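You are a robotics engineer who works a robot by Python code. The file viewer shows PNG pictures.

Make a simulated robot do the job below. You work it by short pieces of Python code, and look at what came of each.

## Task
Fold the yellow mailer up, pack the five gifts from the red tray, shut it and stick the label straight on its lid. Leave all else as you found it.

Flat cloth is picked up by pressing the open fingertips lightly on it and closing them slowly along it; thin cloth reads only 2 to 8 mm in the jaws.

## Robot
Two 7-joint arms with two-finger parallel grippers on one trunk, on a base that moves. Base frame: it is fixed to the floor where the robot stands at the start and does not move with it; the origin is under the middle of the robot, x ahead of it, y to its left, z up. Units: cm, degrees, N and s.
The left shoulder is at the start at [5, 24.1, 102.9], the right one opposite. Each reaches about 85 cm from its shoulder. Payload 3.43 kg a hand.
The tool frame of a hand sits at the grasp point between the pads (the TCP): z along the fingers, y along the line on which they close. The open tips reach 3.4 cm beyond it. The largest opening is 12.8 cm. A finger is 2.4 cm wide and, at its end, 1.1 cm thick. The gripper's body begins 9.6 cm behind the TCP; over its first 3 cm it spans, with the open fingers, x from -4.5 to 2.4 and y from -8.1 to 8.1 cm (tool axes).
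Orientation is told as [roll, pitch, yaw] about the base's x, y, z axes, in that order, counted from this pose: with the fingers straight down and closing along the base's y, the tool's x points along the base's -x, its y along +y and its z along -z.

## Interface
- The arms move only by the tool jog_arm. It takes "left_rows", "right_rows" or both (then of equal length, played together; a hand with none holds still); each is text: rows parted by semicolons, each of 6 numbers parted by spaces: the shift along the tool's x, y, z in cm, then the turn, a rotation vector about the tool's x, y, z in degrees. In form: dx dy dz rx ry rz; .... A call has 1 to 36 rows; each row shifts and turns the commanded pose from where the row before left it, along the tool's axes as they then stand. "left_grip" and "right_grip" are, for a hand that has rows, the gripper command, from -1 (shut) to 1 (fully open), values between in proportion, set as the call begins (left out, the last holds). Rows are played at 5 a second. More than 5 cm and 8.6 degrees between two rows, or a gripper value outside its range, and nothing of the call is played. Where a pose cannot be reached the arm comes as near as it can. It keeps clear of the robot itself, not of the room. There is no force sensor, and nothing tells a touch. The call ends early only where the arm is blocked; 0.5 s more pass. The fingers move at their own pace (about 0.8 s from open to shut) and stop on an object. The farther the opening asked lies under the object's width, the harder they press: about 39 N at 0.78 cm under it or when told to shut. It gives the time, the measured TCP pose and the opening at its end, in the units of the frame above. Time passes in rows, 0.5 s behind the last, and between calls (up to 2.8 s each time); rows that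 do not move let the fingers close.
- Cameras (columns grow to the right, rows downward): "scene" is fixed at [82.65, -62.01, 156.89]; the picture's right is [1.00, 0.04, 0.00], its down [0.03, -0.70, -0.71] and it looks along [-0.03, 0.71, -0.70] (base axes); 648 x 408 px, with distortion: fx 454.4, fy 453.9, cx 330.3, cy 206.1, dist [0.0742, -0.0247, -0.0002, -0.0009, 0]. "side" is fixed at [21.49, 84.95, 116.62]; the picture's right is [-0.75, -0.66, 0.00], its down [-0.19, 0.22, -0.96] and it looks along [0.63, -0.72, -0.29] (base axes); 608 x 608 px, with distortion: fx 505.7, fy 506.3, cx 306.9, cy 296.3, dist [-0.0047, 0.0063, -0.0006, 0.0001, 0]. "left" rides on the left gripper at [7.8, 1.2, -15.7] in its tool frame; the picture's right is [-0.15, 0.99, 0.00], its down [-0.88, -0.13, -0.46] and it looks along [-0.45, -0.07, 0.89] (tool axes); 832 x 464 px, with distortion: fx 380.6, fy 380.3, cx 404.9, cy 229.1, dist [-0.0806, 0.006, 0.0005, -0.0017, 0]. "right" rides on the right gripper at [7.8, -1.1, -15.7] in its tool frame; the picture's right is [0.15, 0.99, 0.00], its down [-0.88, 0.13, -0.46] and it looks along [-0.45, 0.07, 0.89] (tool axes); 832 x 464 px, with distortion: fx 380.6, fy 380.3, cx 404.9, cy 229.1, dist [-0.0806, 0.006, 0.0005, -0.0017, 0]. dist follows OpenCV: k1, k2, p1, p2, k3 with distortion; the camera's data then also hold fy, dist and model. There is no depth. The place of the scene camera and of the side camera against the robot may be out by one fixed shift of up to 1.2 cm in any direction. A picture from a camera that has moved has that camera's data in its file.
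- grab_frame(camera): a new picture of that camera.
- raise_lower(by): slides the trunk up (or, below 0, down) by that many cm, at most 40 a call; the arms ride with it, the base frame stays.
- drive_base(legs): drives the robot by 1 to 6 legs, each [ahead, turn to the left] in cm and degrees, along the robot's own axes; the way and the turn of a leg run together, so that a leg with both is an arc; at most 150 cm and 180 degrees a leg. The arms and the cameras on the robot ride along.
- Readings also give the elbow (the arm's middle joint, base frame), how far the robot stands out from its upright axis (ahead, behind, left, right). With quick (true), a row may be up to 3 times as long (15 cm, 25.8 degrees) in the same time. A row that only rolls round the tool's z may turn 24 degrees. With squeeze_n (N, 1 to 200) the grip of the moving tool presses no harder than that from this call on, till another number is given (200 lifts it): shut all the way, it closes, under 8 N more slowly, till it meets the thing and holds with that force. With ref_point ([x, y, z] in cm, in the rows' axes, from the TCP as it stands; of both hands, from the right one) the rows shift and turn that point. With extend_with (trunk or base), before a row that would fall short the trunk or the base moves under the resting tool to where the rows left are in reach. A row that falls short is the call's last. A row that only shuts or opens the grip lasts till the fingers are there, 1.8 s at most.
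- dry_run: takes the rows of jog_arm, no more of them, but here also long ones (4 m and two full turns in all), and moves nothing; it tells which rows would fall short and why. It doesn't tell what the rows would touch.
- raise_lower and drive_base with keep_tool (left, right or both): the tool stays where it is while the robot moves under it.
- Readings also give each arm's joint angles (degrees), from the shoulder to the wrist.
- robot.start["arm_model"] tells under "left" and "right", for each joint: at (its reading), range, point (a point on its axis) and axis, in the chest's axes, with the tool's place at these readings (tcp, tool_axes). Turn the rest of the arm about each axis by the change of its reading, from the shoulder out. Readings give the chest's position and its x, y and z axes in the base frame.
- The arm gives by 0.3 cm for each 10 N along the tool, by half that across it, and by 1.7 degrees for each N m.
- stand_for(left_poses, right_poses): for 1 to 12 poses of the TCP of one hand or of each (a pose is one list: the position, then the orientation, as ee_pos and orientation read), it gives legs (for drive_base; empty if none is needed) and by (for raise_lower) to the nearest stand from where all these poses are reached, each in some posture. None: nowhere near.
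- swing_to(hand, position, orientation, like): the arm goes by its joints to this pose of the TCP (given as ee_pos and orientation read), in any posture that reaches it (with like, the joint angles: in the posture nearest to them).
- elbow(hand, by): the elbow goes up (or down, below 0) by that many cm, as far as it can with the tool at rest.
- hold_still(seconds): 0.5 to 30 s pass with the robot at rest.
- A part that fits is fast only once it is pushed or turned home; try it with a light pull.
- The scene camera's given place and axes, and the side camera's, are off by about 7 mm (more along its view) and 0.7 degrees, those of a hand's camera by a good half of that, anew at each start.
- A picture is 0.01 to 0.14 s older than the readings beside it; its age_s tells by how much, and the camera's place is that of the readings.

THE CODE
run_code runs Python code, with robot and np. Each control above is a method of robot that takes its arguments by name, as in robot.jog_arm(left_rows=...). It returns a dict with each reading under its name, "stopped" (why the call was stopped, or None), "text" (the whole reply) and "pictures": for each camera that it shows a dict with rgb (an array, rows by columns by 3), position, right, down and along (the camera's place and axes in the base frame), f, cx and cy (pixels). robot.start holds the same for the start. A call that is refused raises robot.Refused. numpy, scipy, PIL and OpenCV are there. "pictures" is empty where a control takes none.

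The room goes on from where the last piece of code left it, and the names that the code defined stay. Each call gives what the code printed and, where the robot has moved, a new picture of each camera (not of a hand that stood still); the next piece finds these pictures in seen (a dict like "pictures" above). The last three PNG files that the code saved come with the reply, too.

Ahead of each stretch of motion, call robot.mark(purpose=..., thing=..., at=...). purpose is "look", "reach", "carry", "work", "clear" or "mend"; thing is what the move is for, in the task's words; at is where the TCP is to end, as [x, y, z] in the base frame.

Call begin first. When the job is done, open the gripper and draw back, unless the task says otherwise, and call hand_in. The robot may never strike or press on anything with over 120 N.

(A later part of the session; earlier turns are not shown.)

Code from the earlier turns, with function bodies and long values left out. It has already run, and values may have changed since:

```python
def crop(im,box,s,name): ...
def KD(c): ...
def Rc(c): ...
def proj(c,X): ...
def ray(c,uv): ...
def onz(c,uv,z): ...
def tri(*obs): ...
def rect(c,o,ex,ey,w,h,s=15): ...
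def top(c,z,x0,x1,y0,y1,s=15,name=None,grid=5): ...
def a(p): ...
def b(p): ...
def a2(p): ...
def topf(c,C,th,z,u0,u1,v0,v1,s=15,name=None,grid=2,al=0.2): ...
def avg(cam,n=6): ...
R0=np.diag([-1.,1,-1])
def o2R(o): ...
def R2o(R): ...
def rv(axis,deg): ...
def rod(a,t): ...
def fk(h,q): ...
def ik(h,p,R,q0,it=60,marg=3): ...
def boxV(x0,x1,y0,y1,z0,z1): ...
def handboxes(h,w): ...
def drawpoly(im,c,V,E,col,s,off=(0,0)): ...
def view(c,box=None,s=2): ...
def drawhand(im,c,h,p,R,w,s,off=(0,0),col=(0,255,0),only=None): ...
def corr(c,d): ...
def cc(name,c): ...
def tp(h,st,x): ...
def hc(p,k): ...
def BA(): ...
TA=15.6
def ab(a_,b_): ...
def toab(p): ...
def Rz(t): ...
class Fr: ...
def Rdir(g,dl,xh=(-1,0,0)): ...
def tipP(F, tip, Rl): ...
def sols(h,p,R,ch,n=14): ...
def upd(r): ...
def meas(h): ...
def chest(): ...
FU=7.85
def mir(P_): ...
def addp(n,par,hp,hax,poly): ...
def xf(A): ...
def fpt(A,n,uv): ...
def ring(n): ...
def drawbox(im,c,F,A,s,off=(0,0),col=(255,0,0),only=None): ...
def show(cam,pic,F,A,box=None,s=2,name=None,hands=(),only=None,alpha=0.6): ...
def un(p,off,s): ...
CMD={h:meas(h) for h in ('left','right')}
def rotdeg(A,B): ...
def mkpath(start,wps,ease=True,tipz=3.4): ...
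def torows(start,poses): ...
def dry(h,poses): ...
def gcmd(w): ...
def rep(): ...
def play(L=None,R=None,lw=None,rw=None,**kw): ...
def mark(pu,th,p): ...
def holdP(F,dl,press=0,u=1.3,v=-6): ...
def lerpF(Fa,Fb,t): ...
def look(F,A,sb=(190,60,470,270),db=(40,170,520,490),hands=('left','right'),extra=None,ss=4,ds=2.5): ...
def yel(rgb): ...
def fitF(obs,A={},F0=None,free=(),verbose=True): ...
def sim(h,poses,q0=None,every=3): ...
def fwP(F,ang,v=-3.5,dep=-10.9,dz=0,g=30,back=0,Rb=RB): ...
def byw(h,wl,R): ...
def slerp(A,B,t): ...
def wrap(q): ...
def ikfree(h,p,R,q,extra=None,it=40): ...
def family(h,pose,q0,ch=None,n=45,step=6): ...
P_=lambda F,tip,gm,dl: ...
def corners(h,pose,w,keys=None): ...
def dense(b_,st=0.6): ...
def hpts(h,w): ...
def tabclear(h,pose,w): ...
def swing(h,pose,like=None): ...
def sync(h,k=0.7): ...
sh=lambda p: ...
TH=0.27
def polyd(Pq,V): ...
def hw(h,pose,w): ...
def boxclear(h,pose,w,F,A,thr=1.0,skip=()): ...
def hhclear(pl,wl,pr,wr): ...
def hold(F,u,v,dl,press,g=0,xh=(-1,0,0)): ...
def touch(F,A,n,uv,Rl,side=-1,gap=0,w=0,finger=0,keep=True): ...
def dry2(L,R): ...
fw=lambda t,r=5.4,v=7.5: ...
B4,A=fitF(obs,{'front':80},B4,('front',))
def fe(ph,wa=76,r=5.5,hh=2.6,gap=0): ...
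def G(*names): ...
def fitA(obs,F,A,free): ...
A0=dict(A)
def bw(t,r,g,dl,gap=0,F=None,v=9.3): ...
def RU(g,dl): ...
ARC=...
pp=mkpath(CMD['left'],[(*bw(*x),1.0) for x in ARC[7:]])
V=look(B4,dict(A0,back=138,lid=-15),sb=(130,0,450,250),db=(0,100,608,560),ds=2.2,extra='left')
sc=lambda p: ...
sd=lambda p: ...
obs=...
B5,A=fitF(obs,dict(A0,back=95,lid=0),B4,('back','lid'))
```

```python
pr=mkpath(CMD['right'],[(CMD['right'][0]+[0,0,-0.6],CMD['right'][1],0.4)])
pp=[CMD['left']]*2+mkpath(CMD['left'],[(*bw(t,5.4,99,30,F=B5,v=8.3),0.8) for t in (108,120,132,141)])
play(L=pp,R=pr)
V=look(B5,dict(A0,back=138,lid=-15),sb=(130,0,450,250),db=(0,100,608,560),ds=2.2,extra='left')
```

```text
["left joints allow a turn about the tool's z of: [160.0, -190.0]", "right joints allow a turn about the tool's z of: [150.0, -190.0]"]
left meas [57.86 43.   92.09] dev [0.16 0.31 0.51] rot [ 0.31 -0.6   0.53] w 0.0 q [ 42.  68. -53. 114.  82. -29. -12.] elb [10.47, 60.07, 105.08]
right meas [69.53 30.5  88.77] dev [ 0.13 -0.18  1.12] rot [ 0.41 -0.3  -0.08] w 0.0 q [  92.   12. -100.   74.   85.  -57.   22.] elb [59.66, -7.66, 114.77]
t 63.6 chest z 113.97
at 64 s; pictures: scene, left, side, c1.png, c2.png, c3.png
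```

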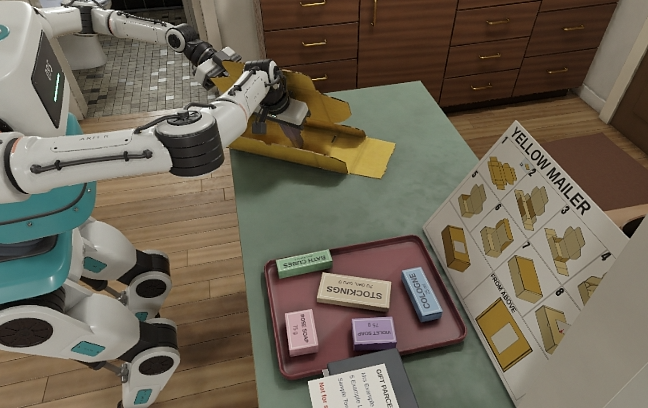

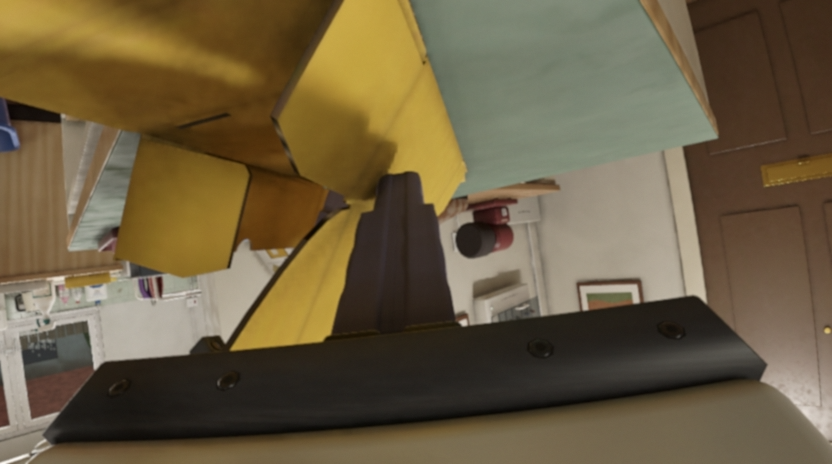

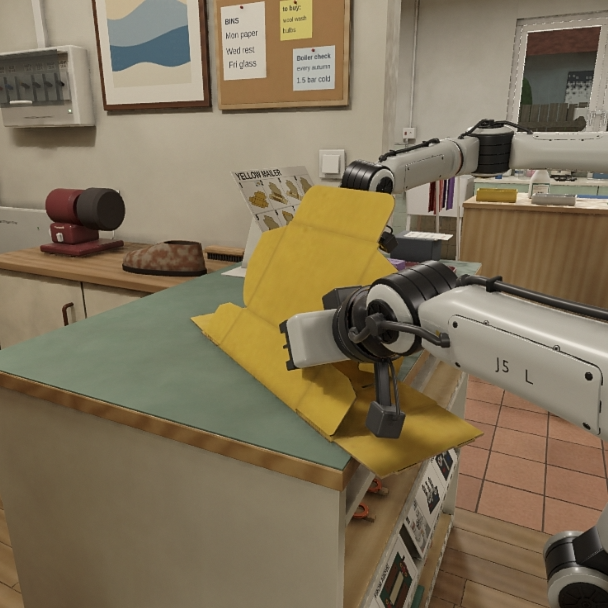

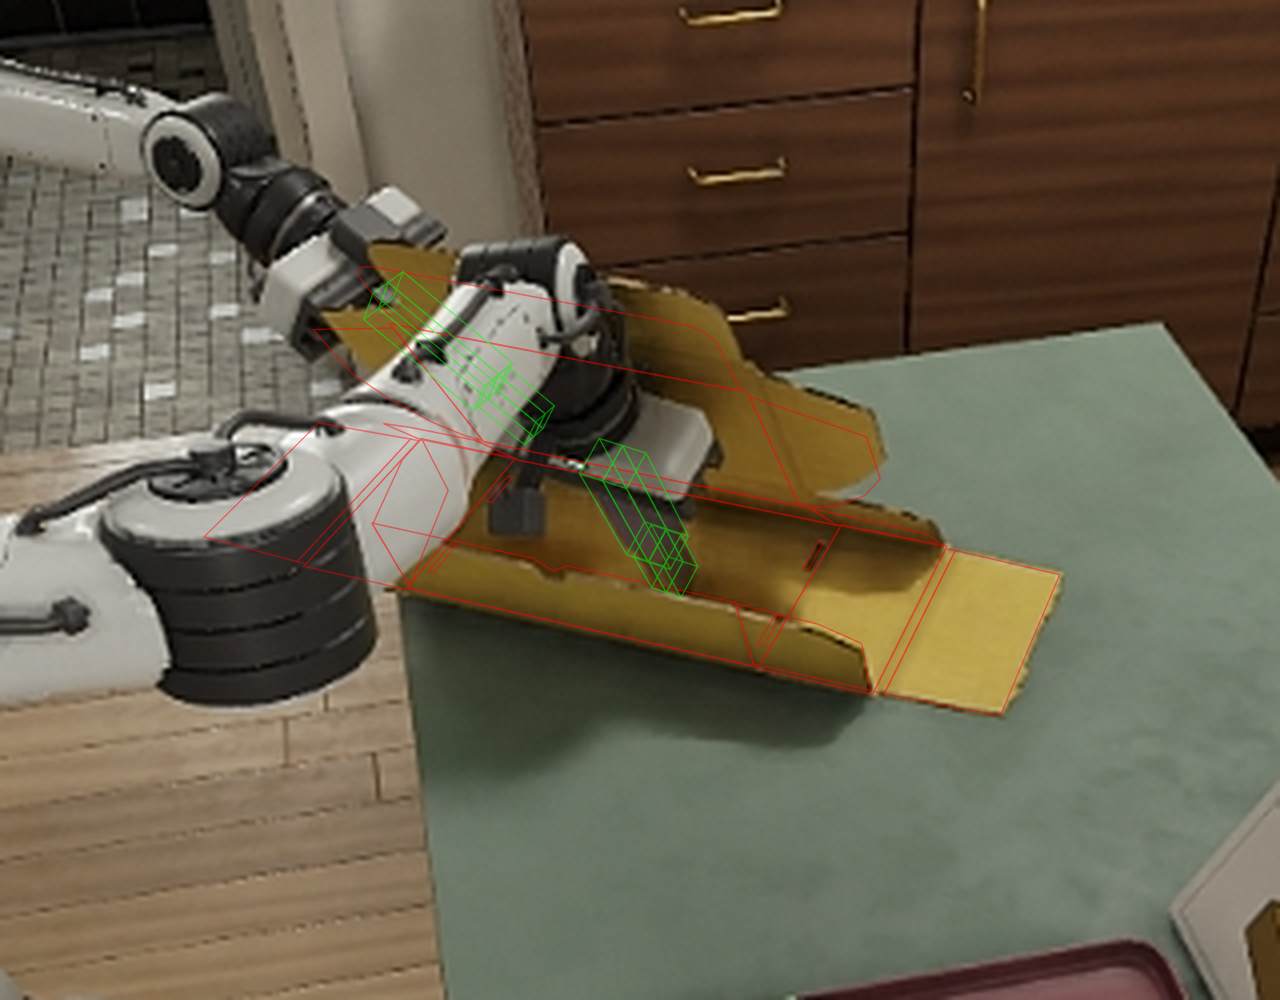

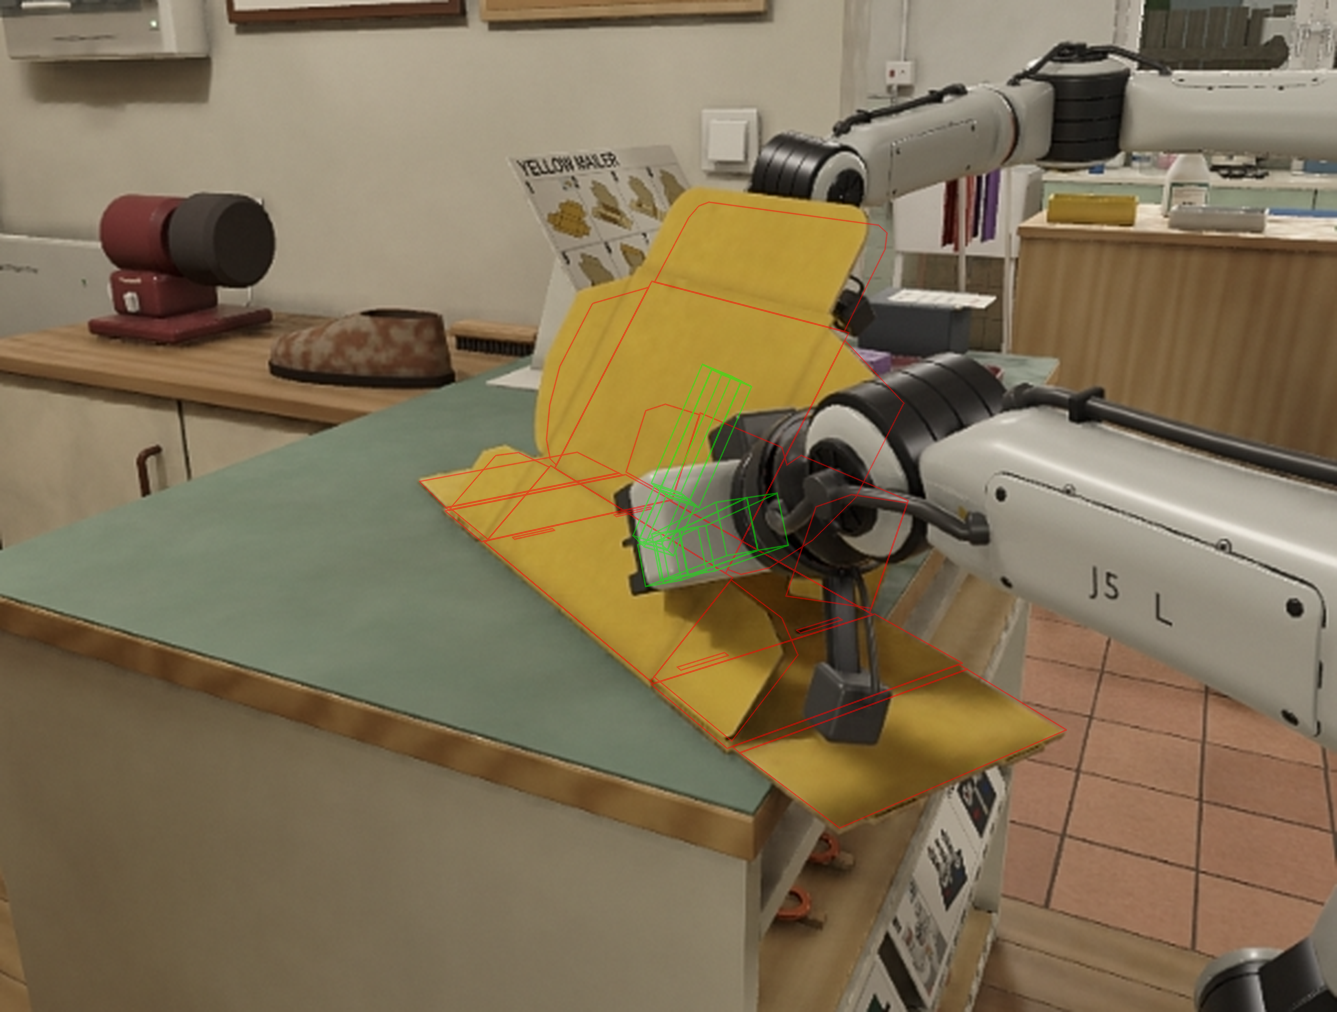

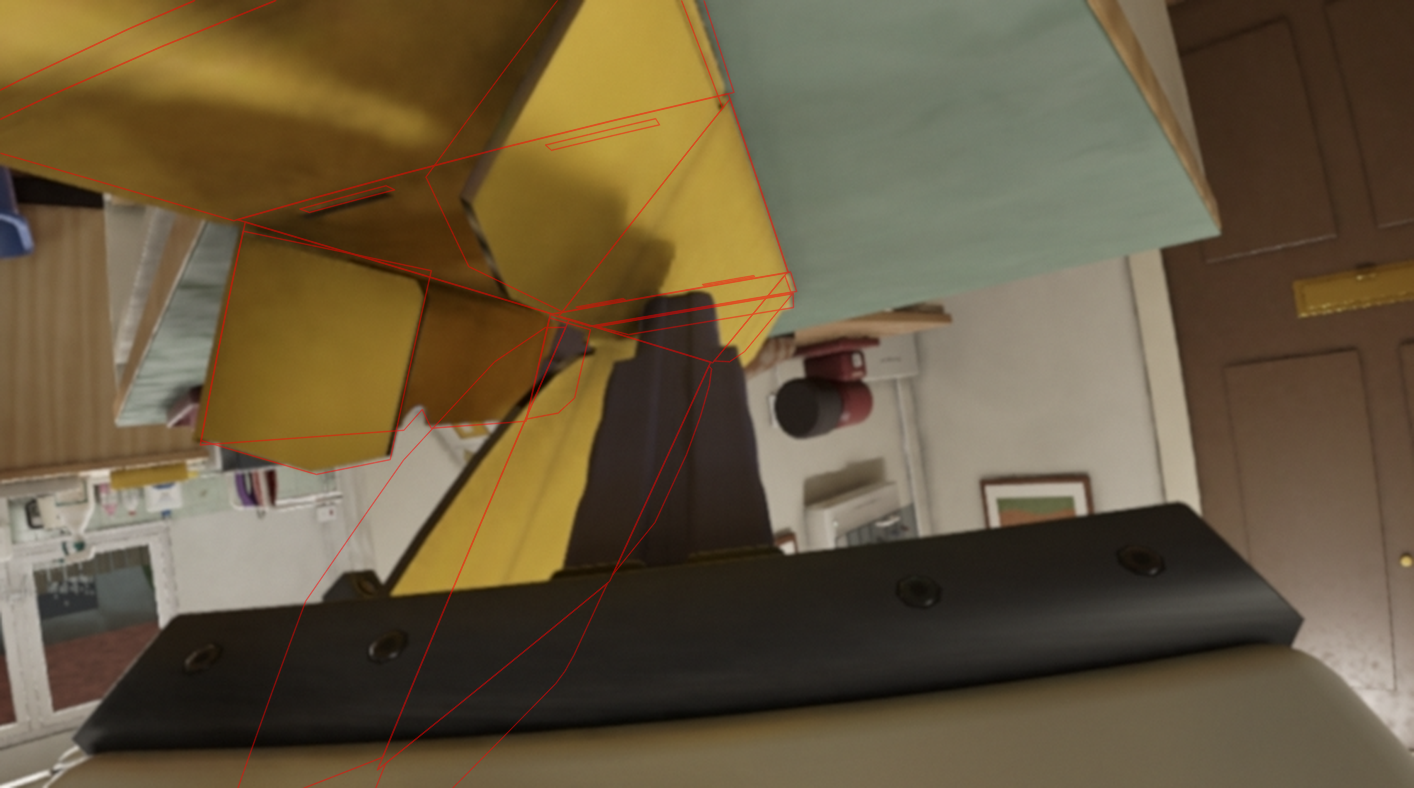

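```python
pp=mkpath(CMD['left'],[(*bw(t,5.4,99,dl,F=B5,v=v),1.5) for t,dl,v in ((125,30,8.3),(108,30,8.5),(90,28,9),(72,24,9.6))]+[(*tipP(B5,[13.2,11,3.0],RU(99,20)),1.5),(*tipP(B5,[13.0,21.5,6.5],RU(97,24)),2.6)])
Ab=dict(A0,back=63)
for l in pp[-7:]: print(tabclear('left',l,0),boxclear('left',l,0,B5,Ab))
pr=[CMD['right']]*7+mkpath(CMD['right'],[(CMD['right'][0]+[0,0,0.7],CMD['right'][1],0.3)])
if dry2(pp,pr):
    mark('clear','yellow mailer back wall',pp[-1][0])
    play(L=pp,R=pr)
    V=look(B5,Ab,sb=(130,0,450,250),db=(0,100,608,560),ds=2.2,extra='left')
```

```text
(2.6, 'tipm') {'back': (0.4, 'tipm'), 'beL': (0.0, 'finm')}
(2.2, 'tipm') {}
(2.9, 'tipp') {'beL': (0.9, 'finm')}
(3.7, 'tipp') {'beL': (0.8, 'tipm')}
(4.5, 'tipm') {}
(5.3, 'tipm') {}
(5.8, 'tipm') {}
every row is in reach
["left joints allow a turn about the tool's z of: [120.0, -250.0]", "right joints allow a turn about the tool's z of: [150.0, -190.0]"]
left meas [47.38 54.54 93.1 ] dev [ 0.09  0.13 -0.08] rot [ 0.07 -0.03 -0.14] w 0.0 q [-46.  81.  30. 110. 144. -30. -76.] elb [-0.68, 58.6, 110.41]
right meas [69.57 30.57 88.8 ] dev [ 0.17 -0.11  0.45] rot [ 0.18 -0.09  0.06] w 0.0 q [  92.   12. -100.   74.   85.  -58.   22.] elb [59.14, -7.23, 114.68]
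t 67.3 chest z 114.2
at 67 s; pictures: scene, left, side, c1.png, c2.png, c3.png
```

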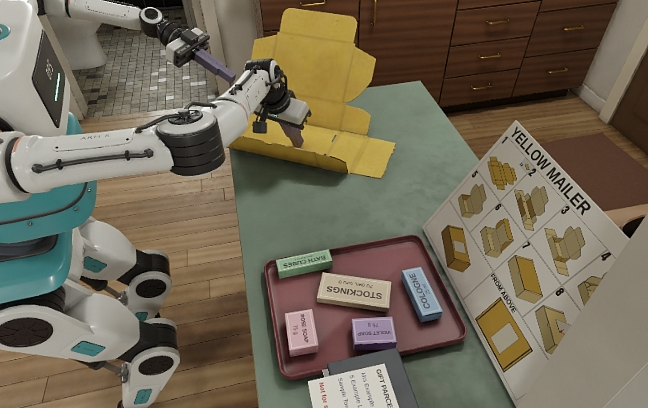

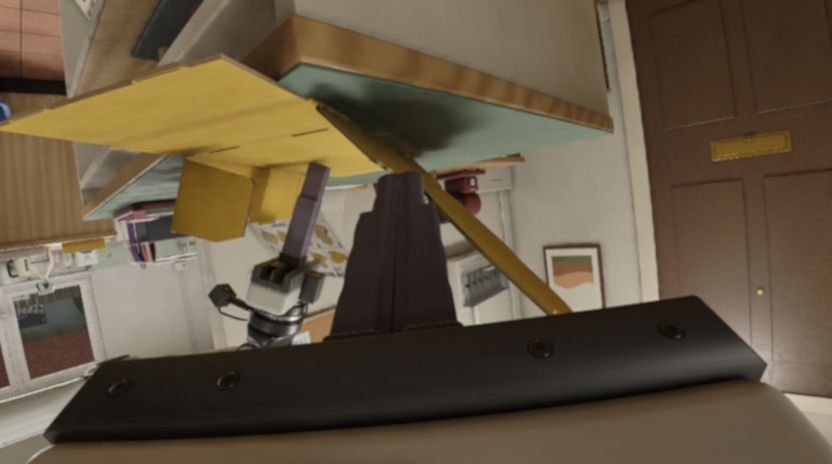

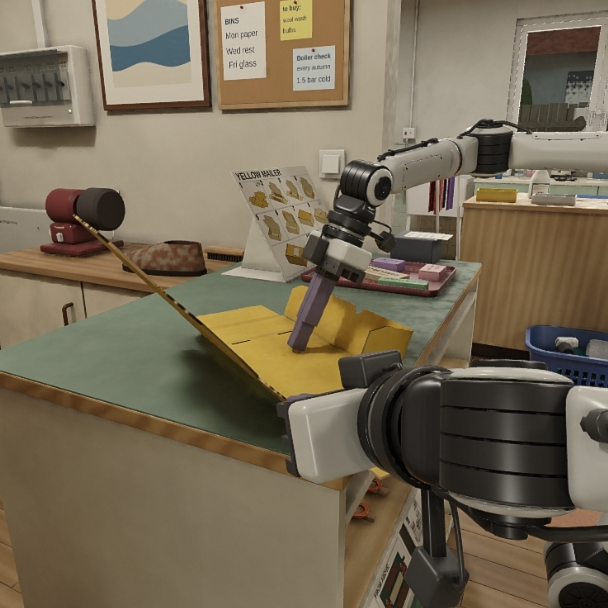

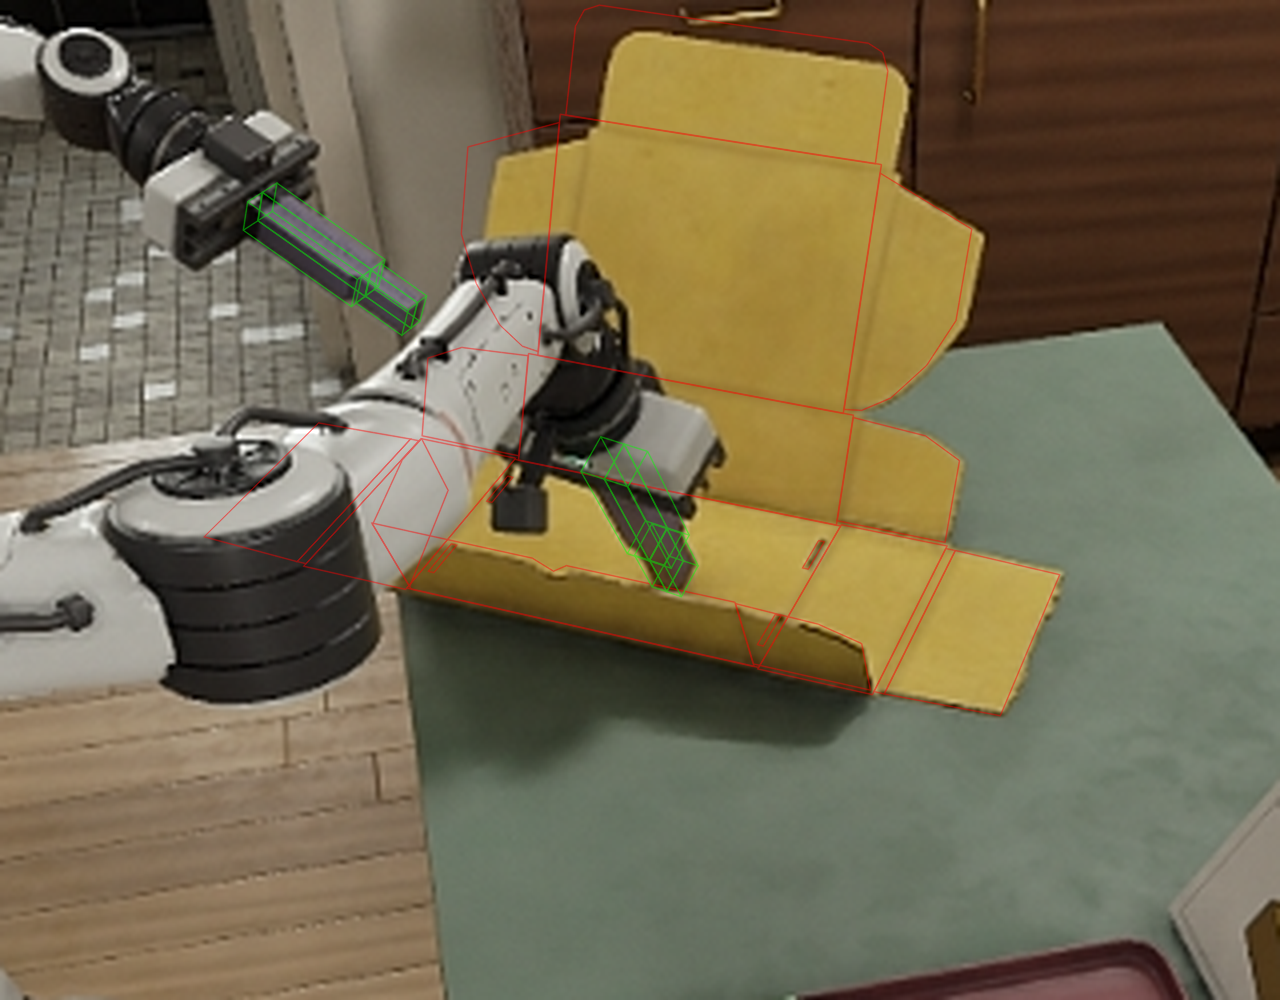

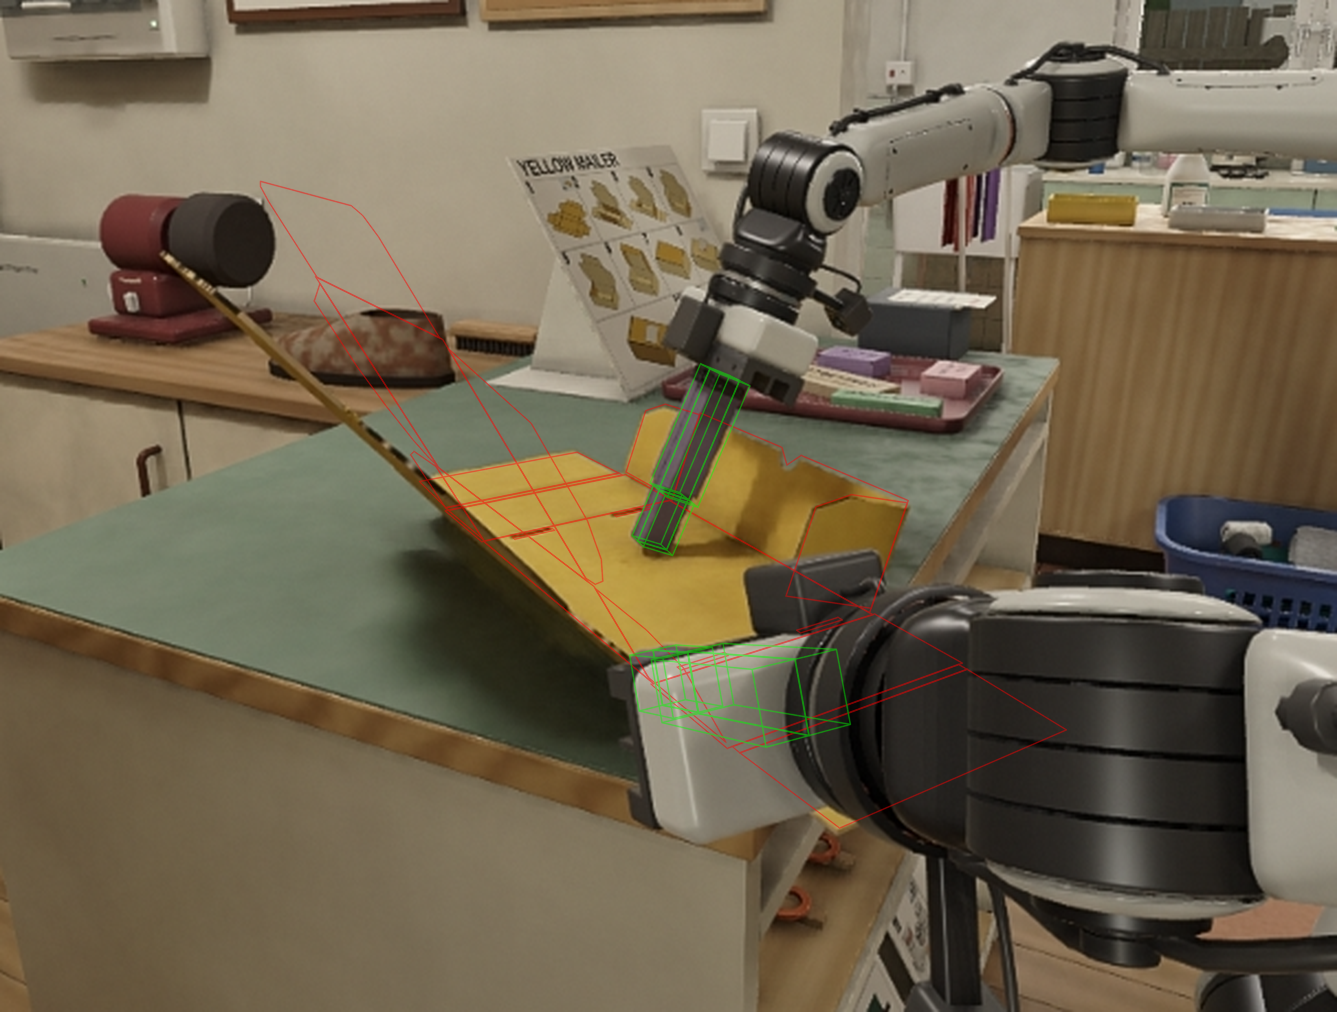

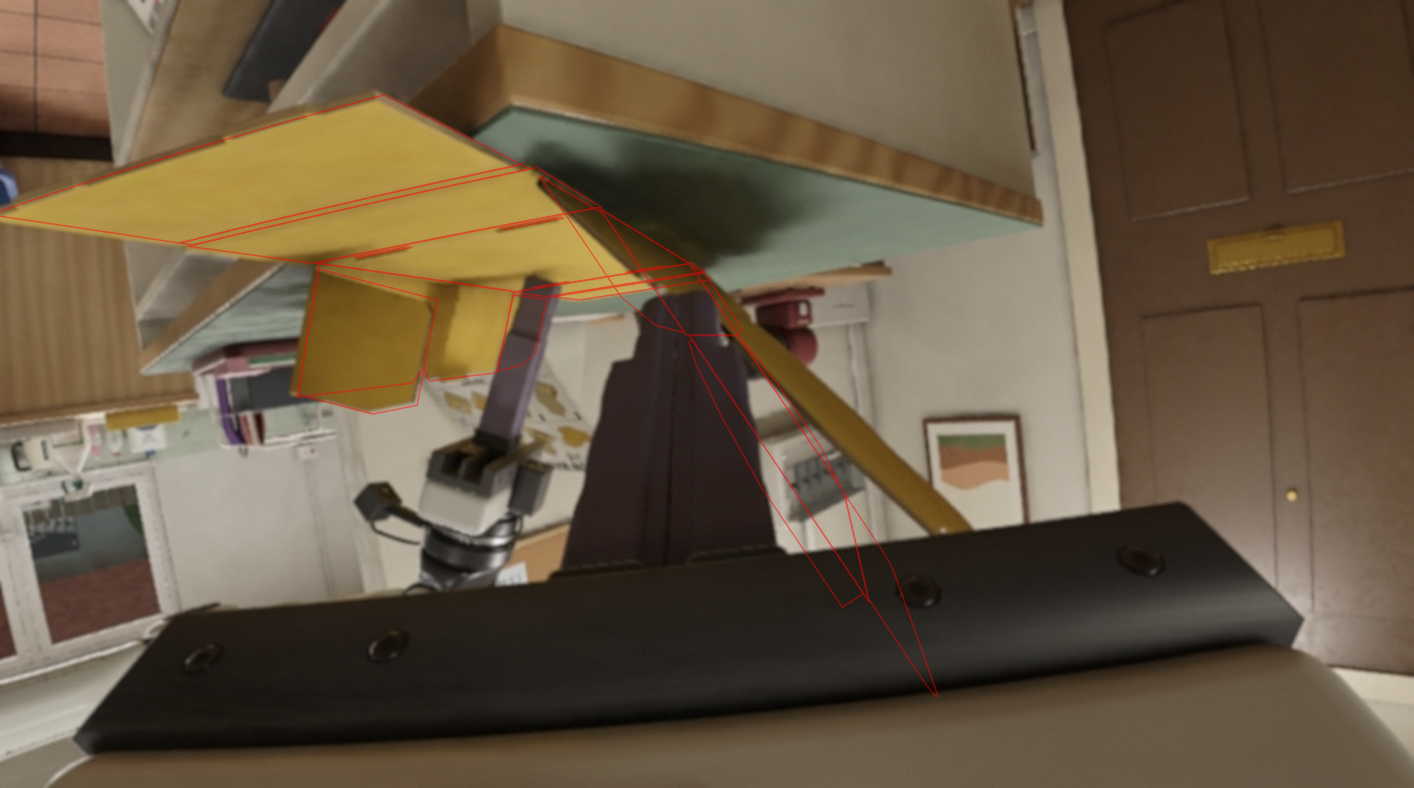

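```python
obs=[('scene',V['scene'],'back',(15.1,-11),sc((847,410))),('scene',V['scene'],'back',(13.5,-19.2),sc((966,462))),('scene',V['scene'],'lid',(30.4,-10.6),sc((893,172))),('scene',V['scene'],'lid',(30.4,10.6),sc((598,127))),('side',V['side'],'tuck',(37.1,9),sd((165,255))),('left',V['left'],'wingL',(27.5,17.4),sh((935,532)))]
Ab=fitA(obs,B5,dict(A0,back=52,lid=-3),('back','lid'))
def bwP(F,ang,dz=0,back=0,r=3.9,v=7.9,dl=25):
    Rw=rv([0,-1,0],ang); hp=np.array([FU,0,-TH/2]); d=np.radians(dl)
    z=np.array([-np.sin(d),-np.cos(d),0]); x=np.array([-np.cos(d),np.sin(d),0]); Rl=np.c_[x,np.cross(z,x),z]
    return tipP(F,hp+Rw@(np.array([r,v,0])-back*z)+[0,0,dz],Rw@Rl)
B6=Fr(ab(5,26),TA)
pl=mkpath(CMD['left'],[(*bwP(B5,56,back=12),2),(*bwP(B5,56),2)])
for l in pl: print(tabclear('left',l,3.2),boxclear('left',l,3.2,B5,Ab,0.9))
pl2=mkpath(pl[-1],[(*bwP(B5,t,0.1),2,6) for t in (70,83)]+[(*bwP(lerpF(B5,B6,t),83,0.25),1.8,4.5) for t in (.2,.4,.6,.8,1)])
sim('left',pl+pl2,every=4); dry('left',pl+pl2)
```

```text
{'front': 68.5, 'feL': 86.8, 'back': 50.8, 'lid': -1.2} [ 0.5  1.  -0.8 -0.3  0.2  1.5 -0.6  1.  28.6 20.9  1.1  2.2]
(5.8, 'tipm') {}
(6.1, 'tipm') {}
(6.2, 'tipp') {}
(6.1, 'tipp') {}
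(5.9, 'tipp') {}
(5.7, 'tipp') {}
(5.5, 'tipp') {}
(4.7, 'tipp') {}
(3.9, 'tipp') {'beL': (0.8, 'tipp')}
(3.3, 'tipp') {'beL': (0.8, 'tipp'), 'wingL': (0.8, 'tipp')}
(2.6, 'tipp') {'back': (0.8, 'tipp'), 'beL': (0.8, 'tipp'), 'wingL': (0.8, 'tipp')}
(1.9, 'tipp') {'back': (0.8, 'tipp'), 'beL': (0.8, 'tipp'), 'wingL': (0.8, 'finp')}
(1.3, 'tipp') {'back': (0.8, 'finp'), 'beL': (0.8, 'finp'), 'wingL': (0.8, 'finp')}
(0.9, 'tipp') {'back': (0.8, 'finp'), 'beL': (0.8, 'finp'), 'wingL': (0.8, 'finp')}
0 [-46.  82.  29. 109. 146. -30. -75.] elb [ 4. 55. -4.] wr [ 32.  49. -11.] 0.0 0.0
4 [ -9.  85.  -9. 103. 155. -35. -61.] elb [ 7. 55. -3.] wr [ 35.  50. -12.] 0.0 0.0
8 [ 13.  74. -25.  99. 139. -38. -39.] elb [ 9. 54. -9.] wr [ 38.  47. -13.] 0.0 0.0
12 [ 28.  61. -37.  95. 123. -35. -29.] elb [ 14.  51. -13.] wr [ 42.  42. -16.] 0.0 0.0
16 [ 32.  65. -45. 103. 106. -26. -22.] elb [ 14.  52. -12.] wr [ 41.  38. -15.] 0.0 0.0
20 [ 37.  65. -49. 103. 106. -27. -34.] elb [ 15.  52. -11.] wr [ 41.  37. -14.] 0.0 0.0
24 [ 42.  54. -44.  86. 120. -52. -58.] elb [ 19.  48. -14.] wr [ 48.  39. -14.] 0.0 0.0
28 [ 53.  41. -47.  65. 122. -74. -72.] elb [ 25.  43. -14.] wr [ 55.  38. -14.] 0.0 0.0
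32 [ 63.  28. -51.  43. 121. -91. -84.] elb [ 31.  37. -12.] wr [ 61.  35. -14.] 0.0 0.0
every row is in reach
at 67 s; pictures: scene, side
```

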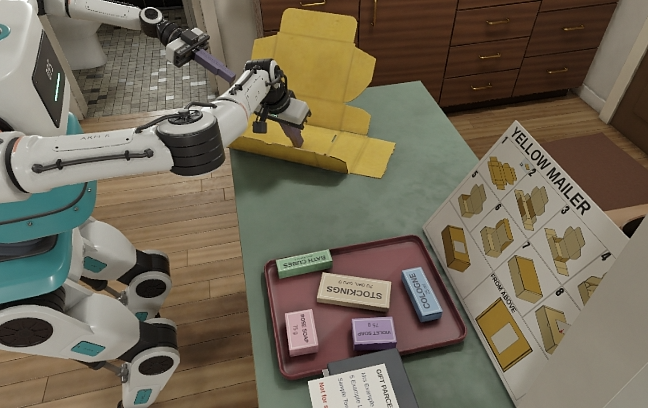

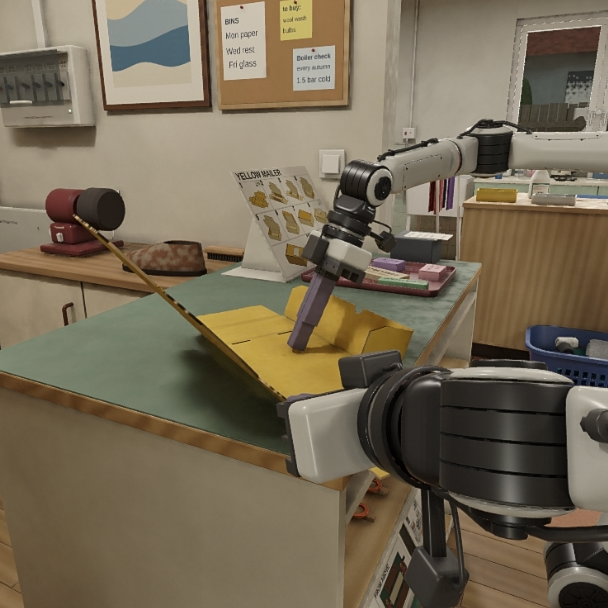

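```python
pl=mkpath(CMD['left'],[(*bwP(B5,55,back=12),1.2),(*bwP(B5,55),2)])
mark('reach','yellow mailer back wall',pl[-1][0])
play(L=pl,lw=3.2)
play(L=[CMD['left']],lw=0,squeeze_n=200)
V=look(B5,dict(A0,back=55),sb=(130,0,450,250),db=(0,100,608,560),ds=2.2,extra='left')
def RR(ln,back=0,yaw=0):
    """camera toward -u; leaning ln degrees toward -v (negative: toward +v) and `back` degrees toward -u"""
    return Rz(yaw)@rv([0,1,0],-back)@rv([1,0,0],ln)@R0
print(RR(30)[:,2],RR(0,20)[:,2])
```

```text
["left joints allow a turn about the tool's z of: [150.0, -220.0]"]
left meas [59.71 48.09 89.65] dev [0.13 0.01 0.11] rot [ 0.08  0.1  -0.07] w 3.21 q [ 26.  58. -33.  94. 118. -38. -25.] elb [11.14, 57.39, 98.91]
right meas [69.57 30.59 88.8 ] dev [ 0.17 -0.09  0.45] rot [ 0.27 -0.13 -0.04] w 0.0 q [  92.   12. -100.   74.   85.  -58.   22.] elb [59.31, -7.37, 114.59]
t 71.2 chest z 113.84
["left joints allow a turn about the tool's z of: [150.0, -220.0]"]
left meas [59.81 48.06 89.62] dev [ 0.23 -0.02  0.08] rot [ 0.19 -0.07 -0.07] w 0.26 q [ 27.  58. -33.  94. 117. -38. -25.] elb [11.02, 57.55, 98.71]
right meas [69.57 30.59 88.8 ] dev [ 0.17 -0.09  0.45] rot [ 0.18 -0.09 -0.04] w 0.0 q [  92.   12. -100.   74.   85.  -58.   22.] elb [59.31, -7.37, 114.59]
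t 72.0 chest z 113.84
[ 0.    0.5  -0.87] [ 0.34  0.   -0.94]
at 72 s; pictures: scene, left, side, c1.png, c2.png, c3.png
```

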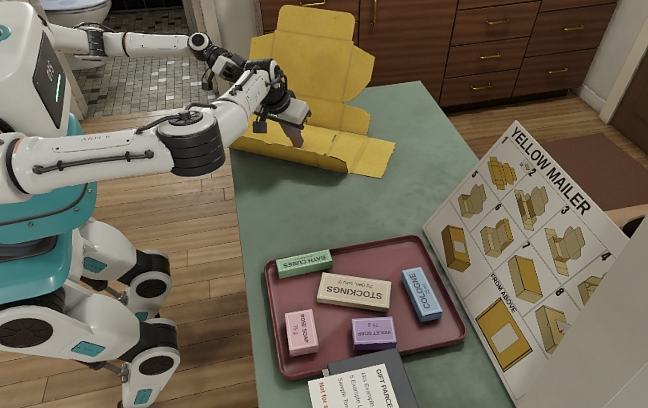

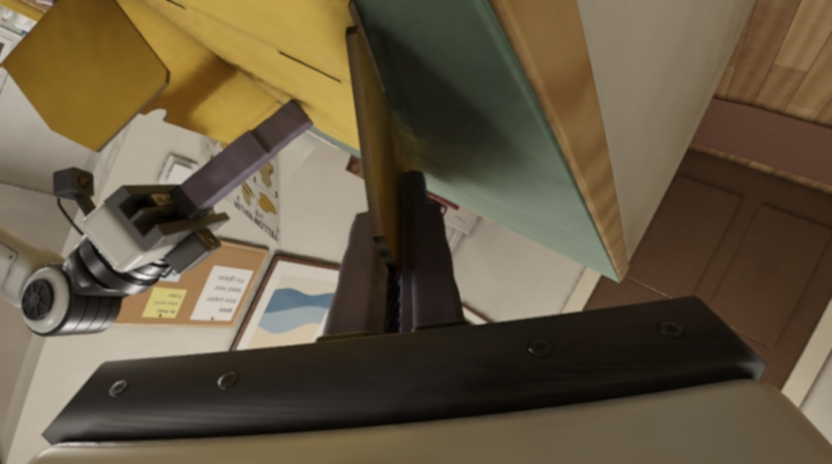

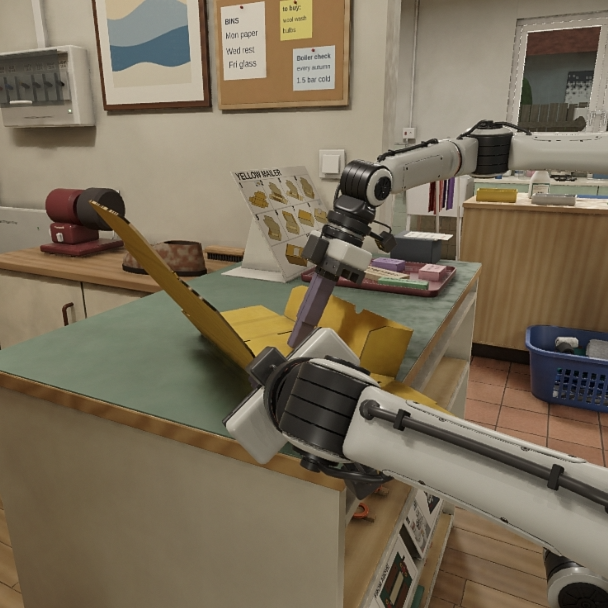

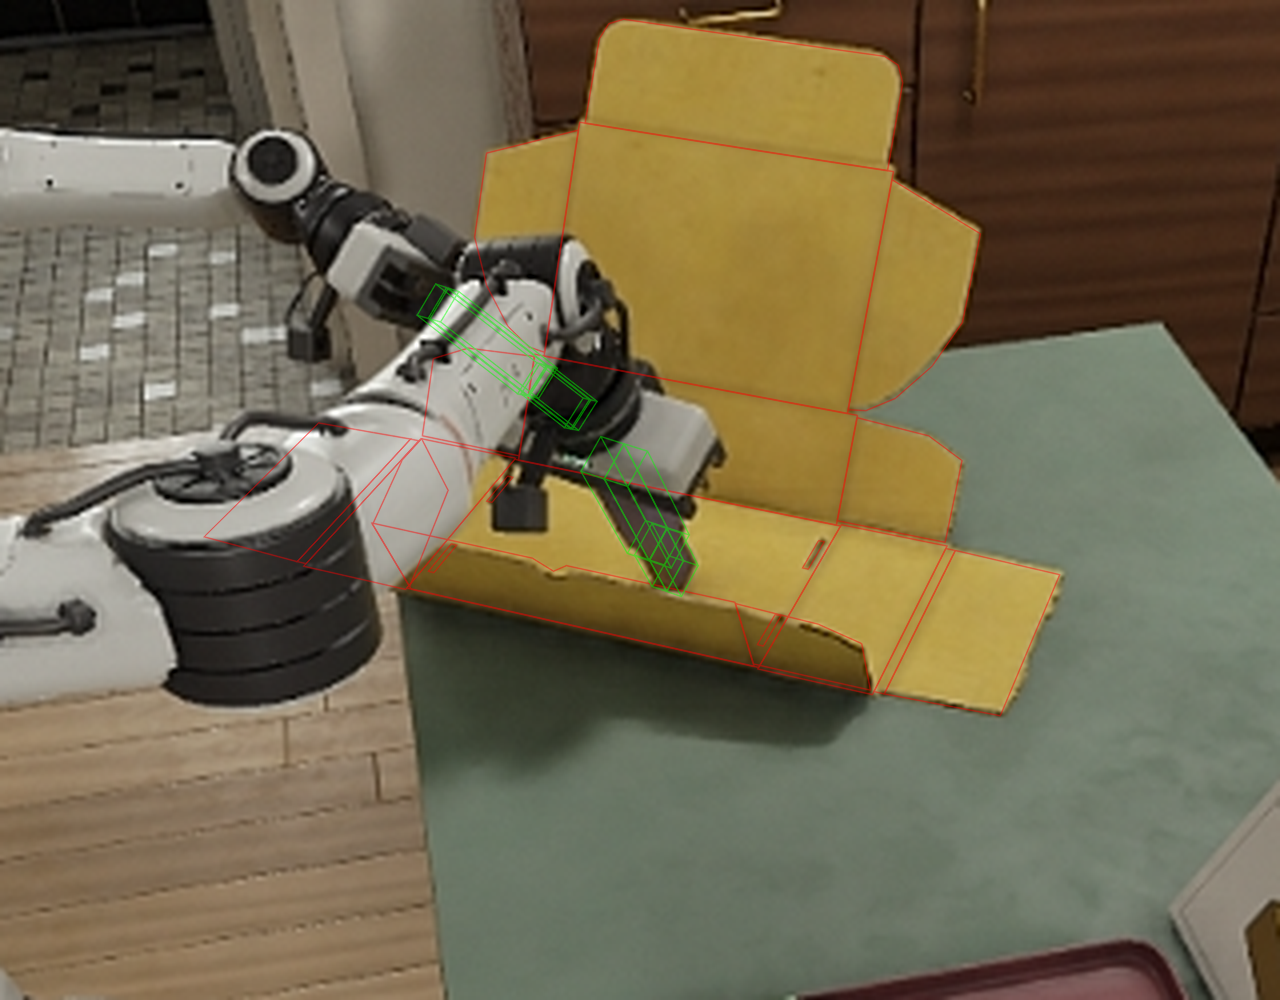

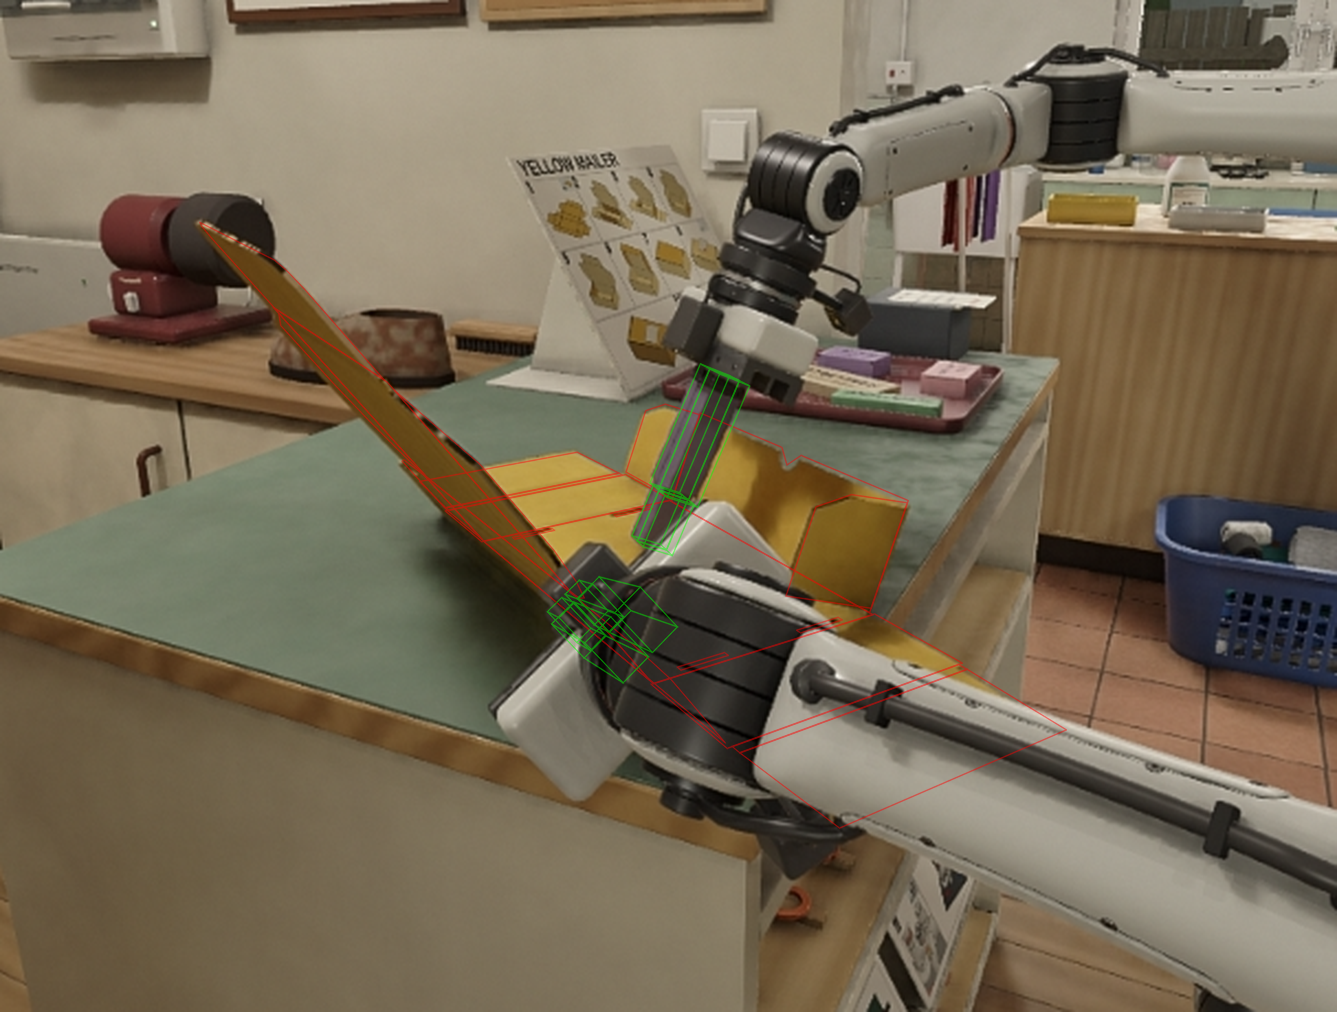

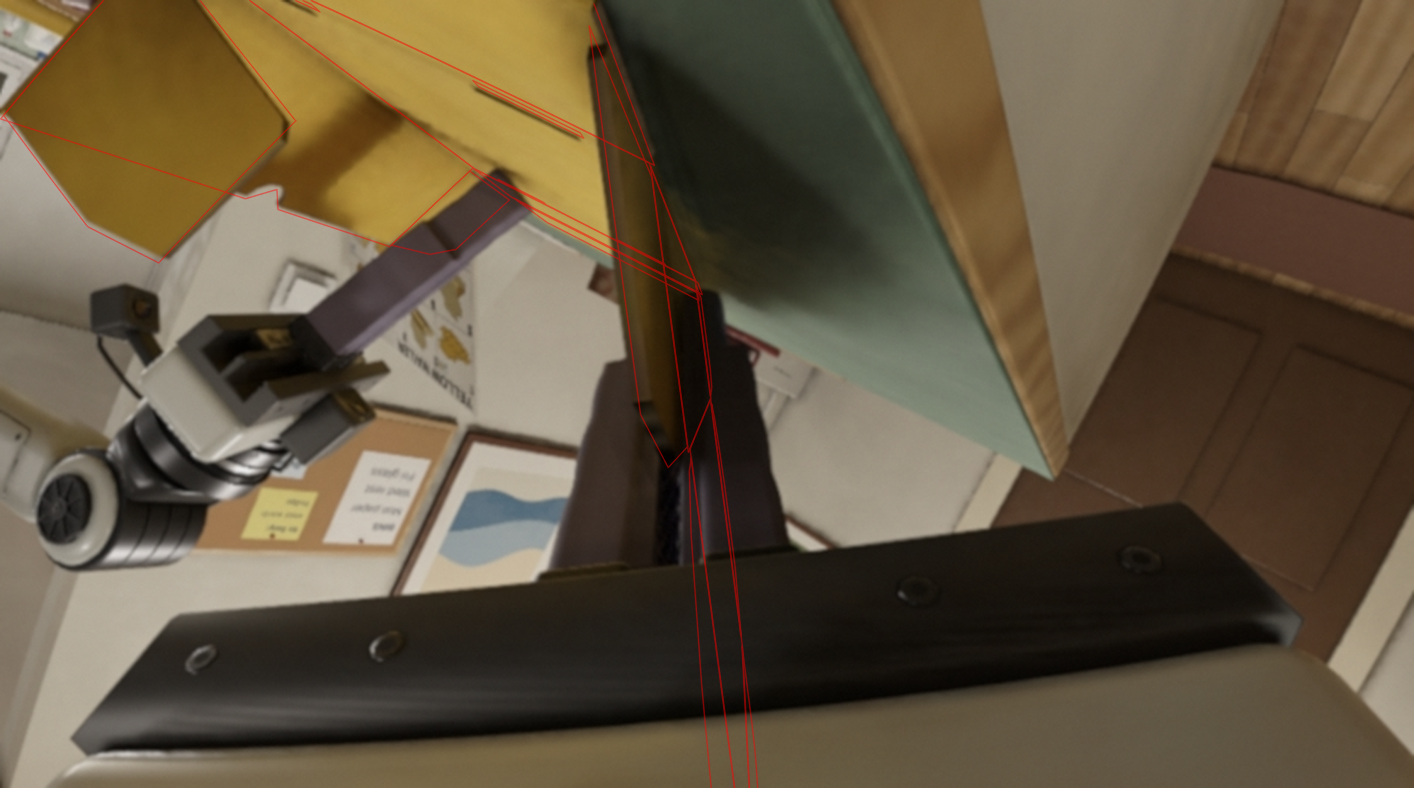

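```python
BWA=80
states=[(B5,55,0)]*3+[(B5,60,.05),(B5,66,.1),(B5,72,.15),(B5,77,.2)]
n=15
for i in range(1,n+1):
    t=i/n; t=0.6*t+0.4*(3*t*t-2*t**3); states.append((lerpF(B5,B6,t),BWA,0.25 if i<n else 0.08))
pl=[bwP(F,an,dz) for F,an,dz in states]
cur=CMD['right']
pr=mkpath(cur,[(cur[0]+B5.R@[-1.5,0,10],cur[1],2.3),(*tipP(B6,[-4,-14,13],RR(22,10)),2.2),(*tipP(B6,[-12.3,-17.3,10],RR(28)),2.2)])
print(len(pl),len(pr))
for i in range(0,len(pl)):
    r_=pr[min(i,len(pr)-1)]; F,an,_=states[i]; bc=boxclear('right',r_,0,F,dict(A0,back=an),2)
    if bc: print(i,bc)
if dry2(pl,pr):
    mark('carry','yellow mailer',pl[-1][0])
    play(L=pl,R=pr)
    A1=dict(A0,back=BWA)
    V=look(B6,A1,sb=(130,0,450,280),db=(60,100,608,560),ds=2.2,extra='right')
```

```text
22 20
0 {'floor': (0.6, 'tipp')}
every row is in reach
["left joints allow a turn about the tool's z of: [90.0, -260.0]", "right joints allow a turn about the tool's z of: [100.0, -240.0]"]
left meas [64.38 39.5  90.51] dev [ 0.07 -0.04  0.01] rot [0.12 0.17 0.24] w 0.27 q [ 63.  24. -46.  39. 116. -94. -82.] elb [31.8, 50.62, 102.38]
right meas [52.12  5.29 98.56] dev [0.08 0.2  0.26] rot [-0.34  0.11  0.2 ] w 0.0 q [102.  66. -91. 132. 109. -68.  71.] elb [52.47, -35.12, 116.88]
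t 76.9 chest z 113.94
at 77 s; pictures: scene, right, left, side, c1.png, c2.png, c3.png
```

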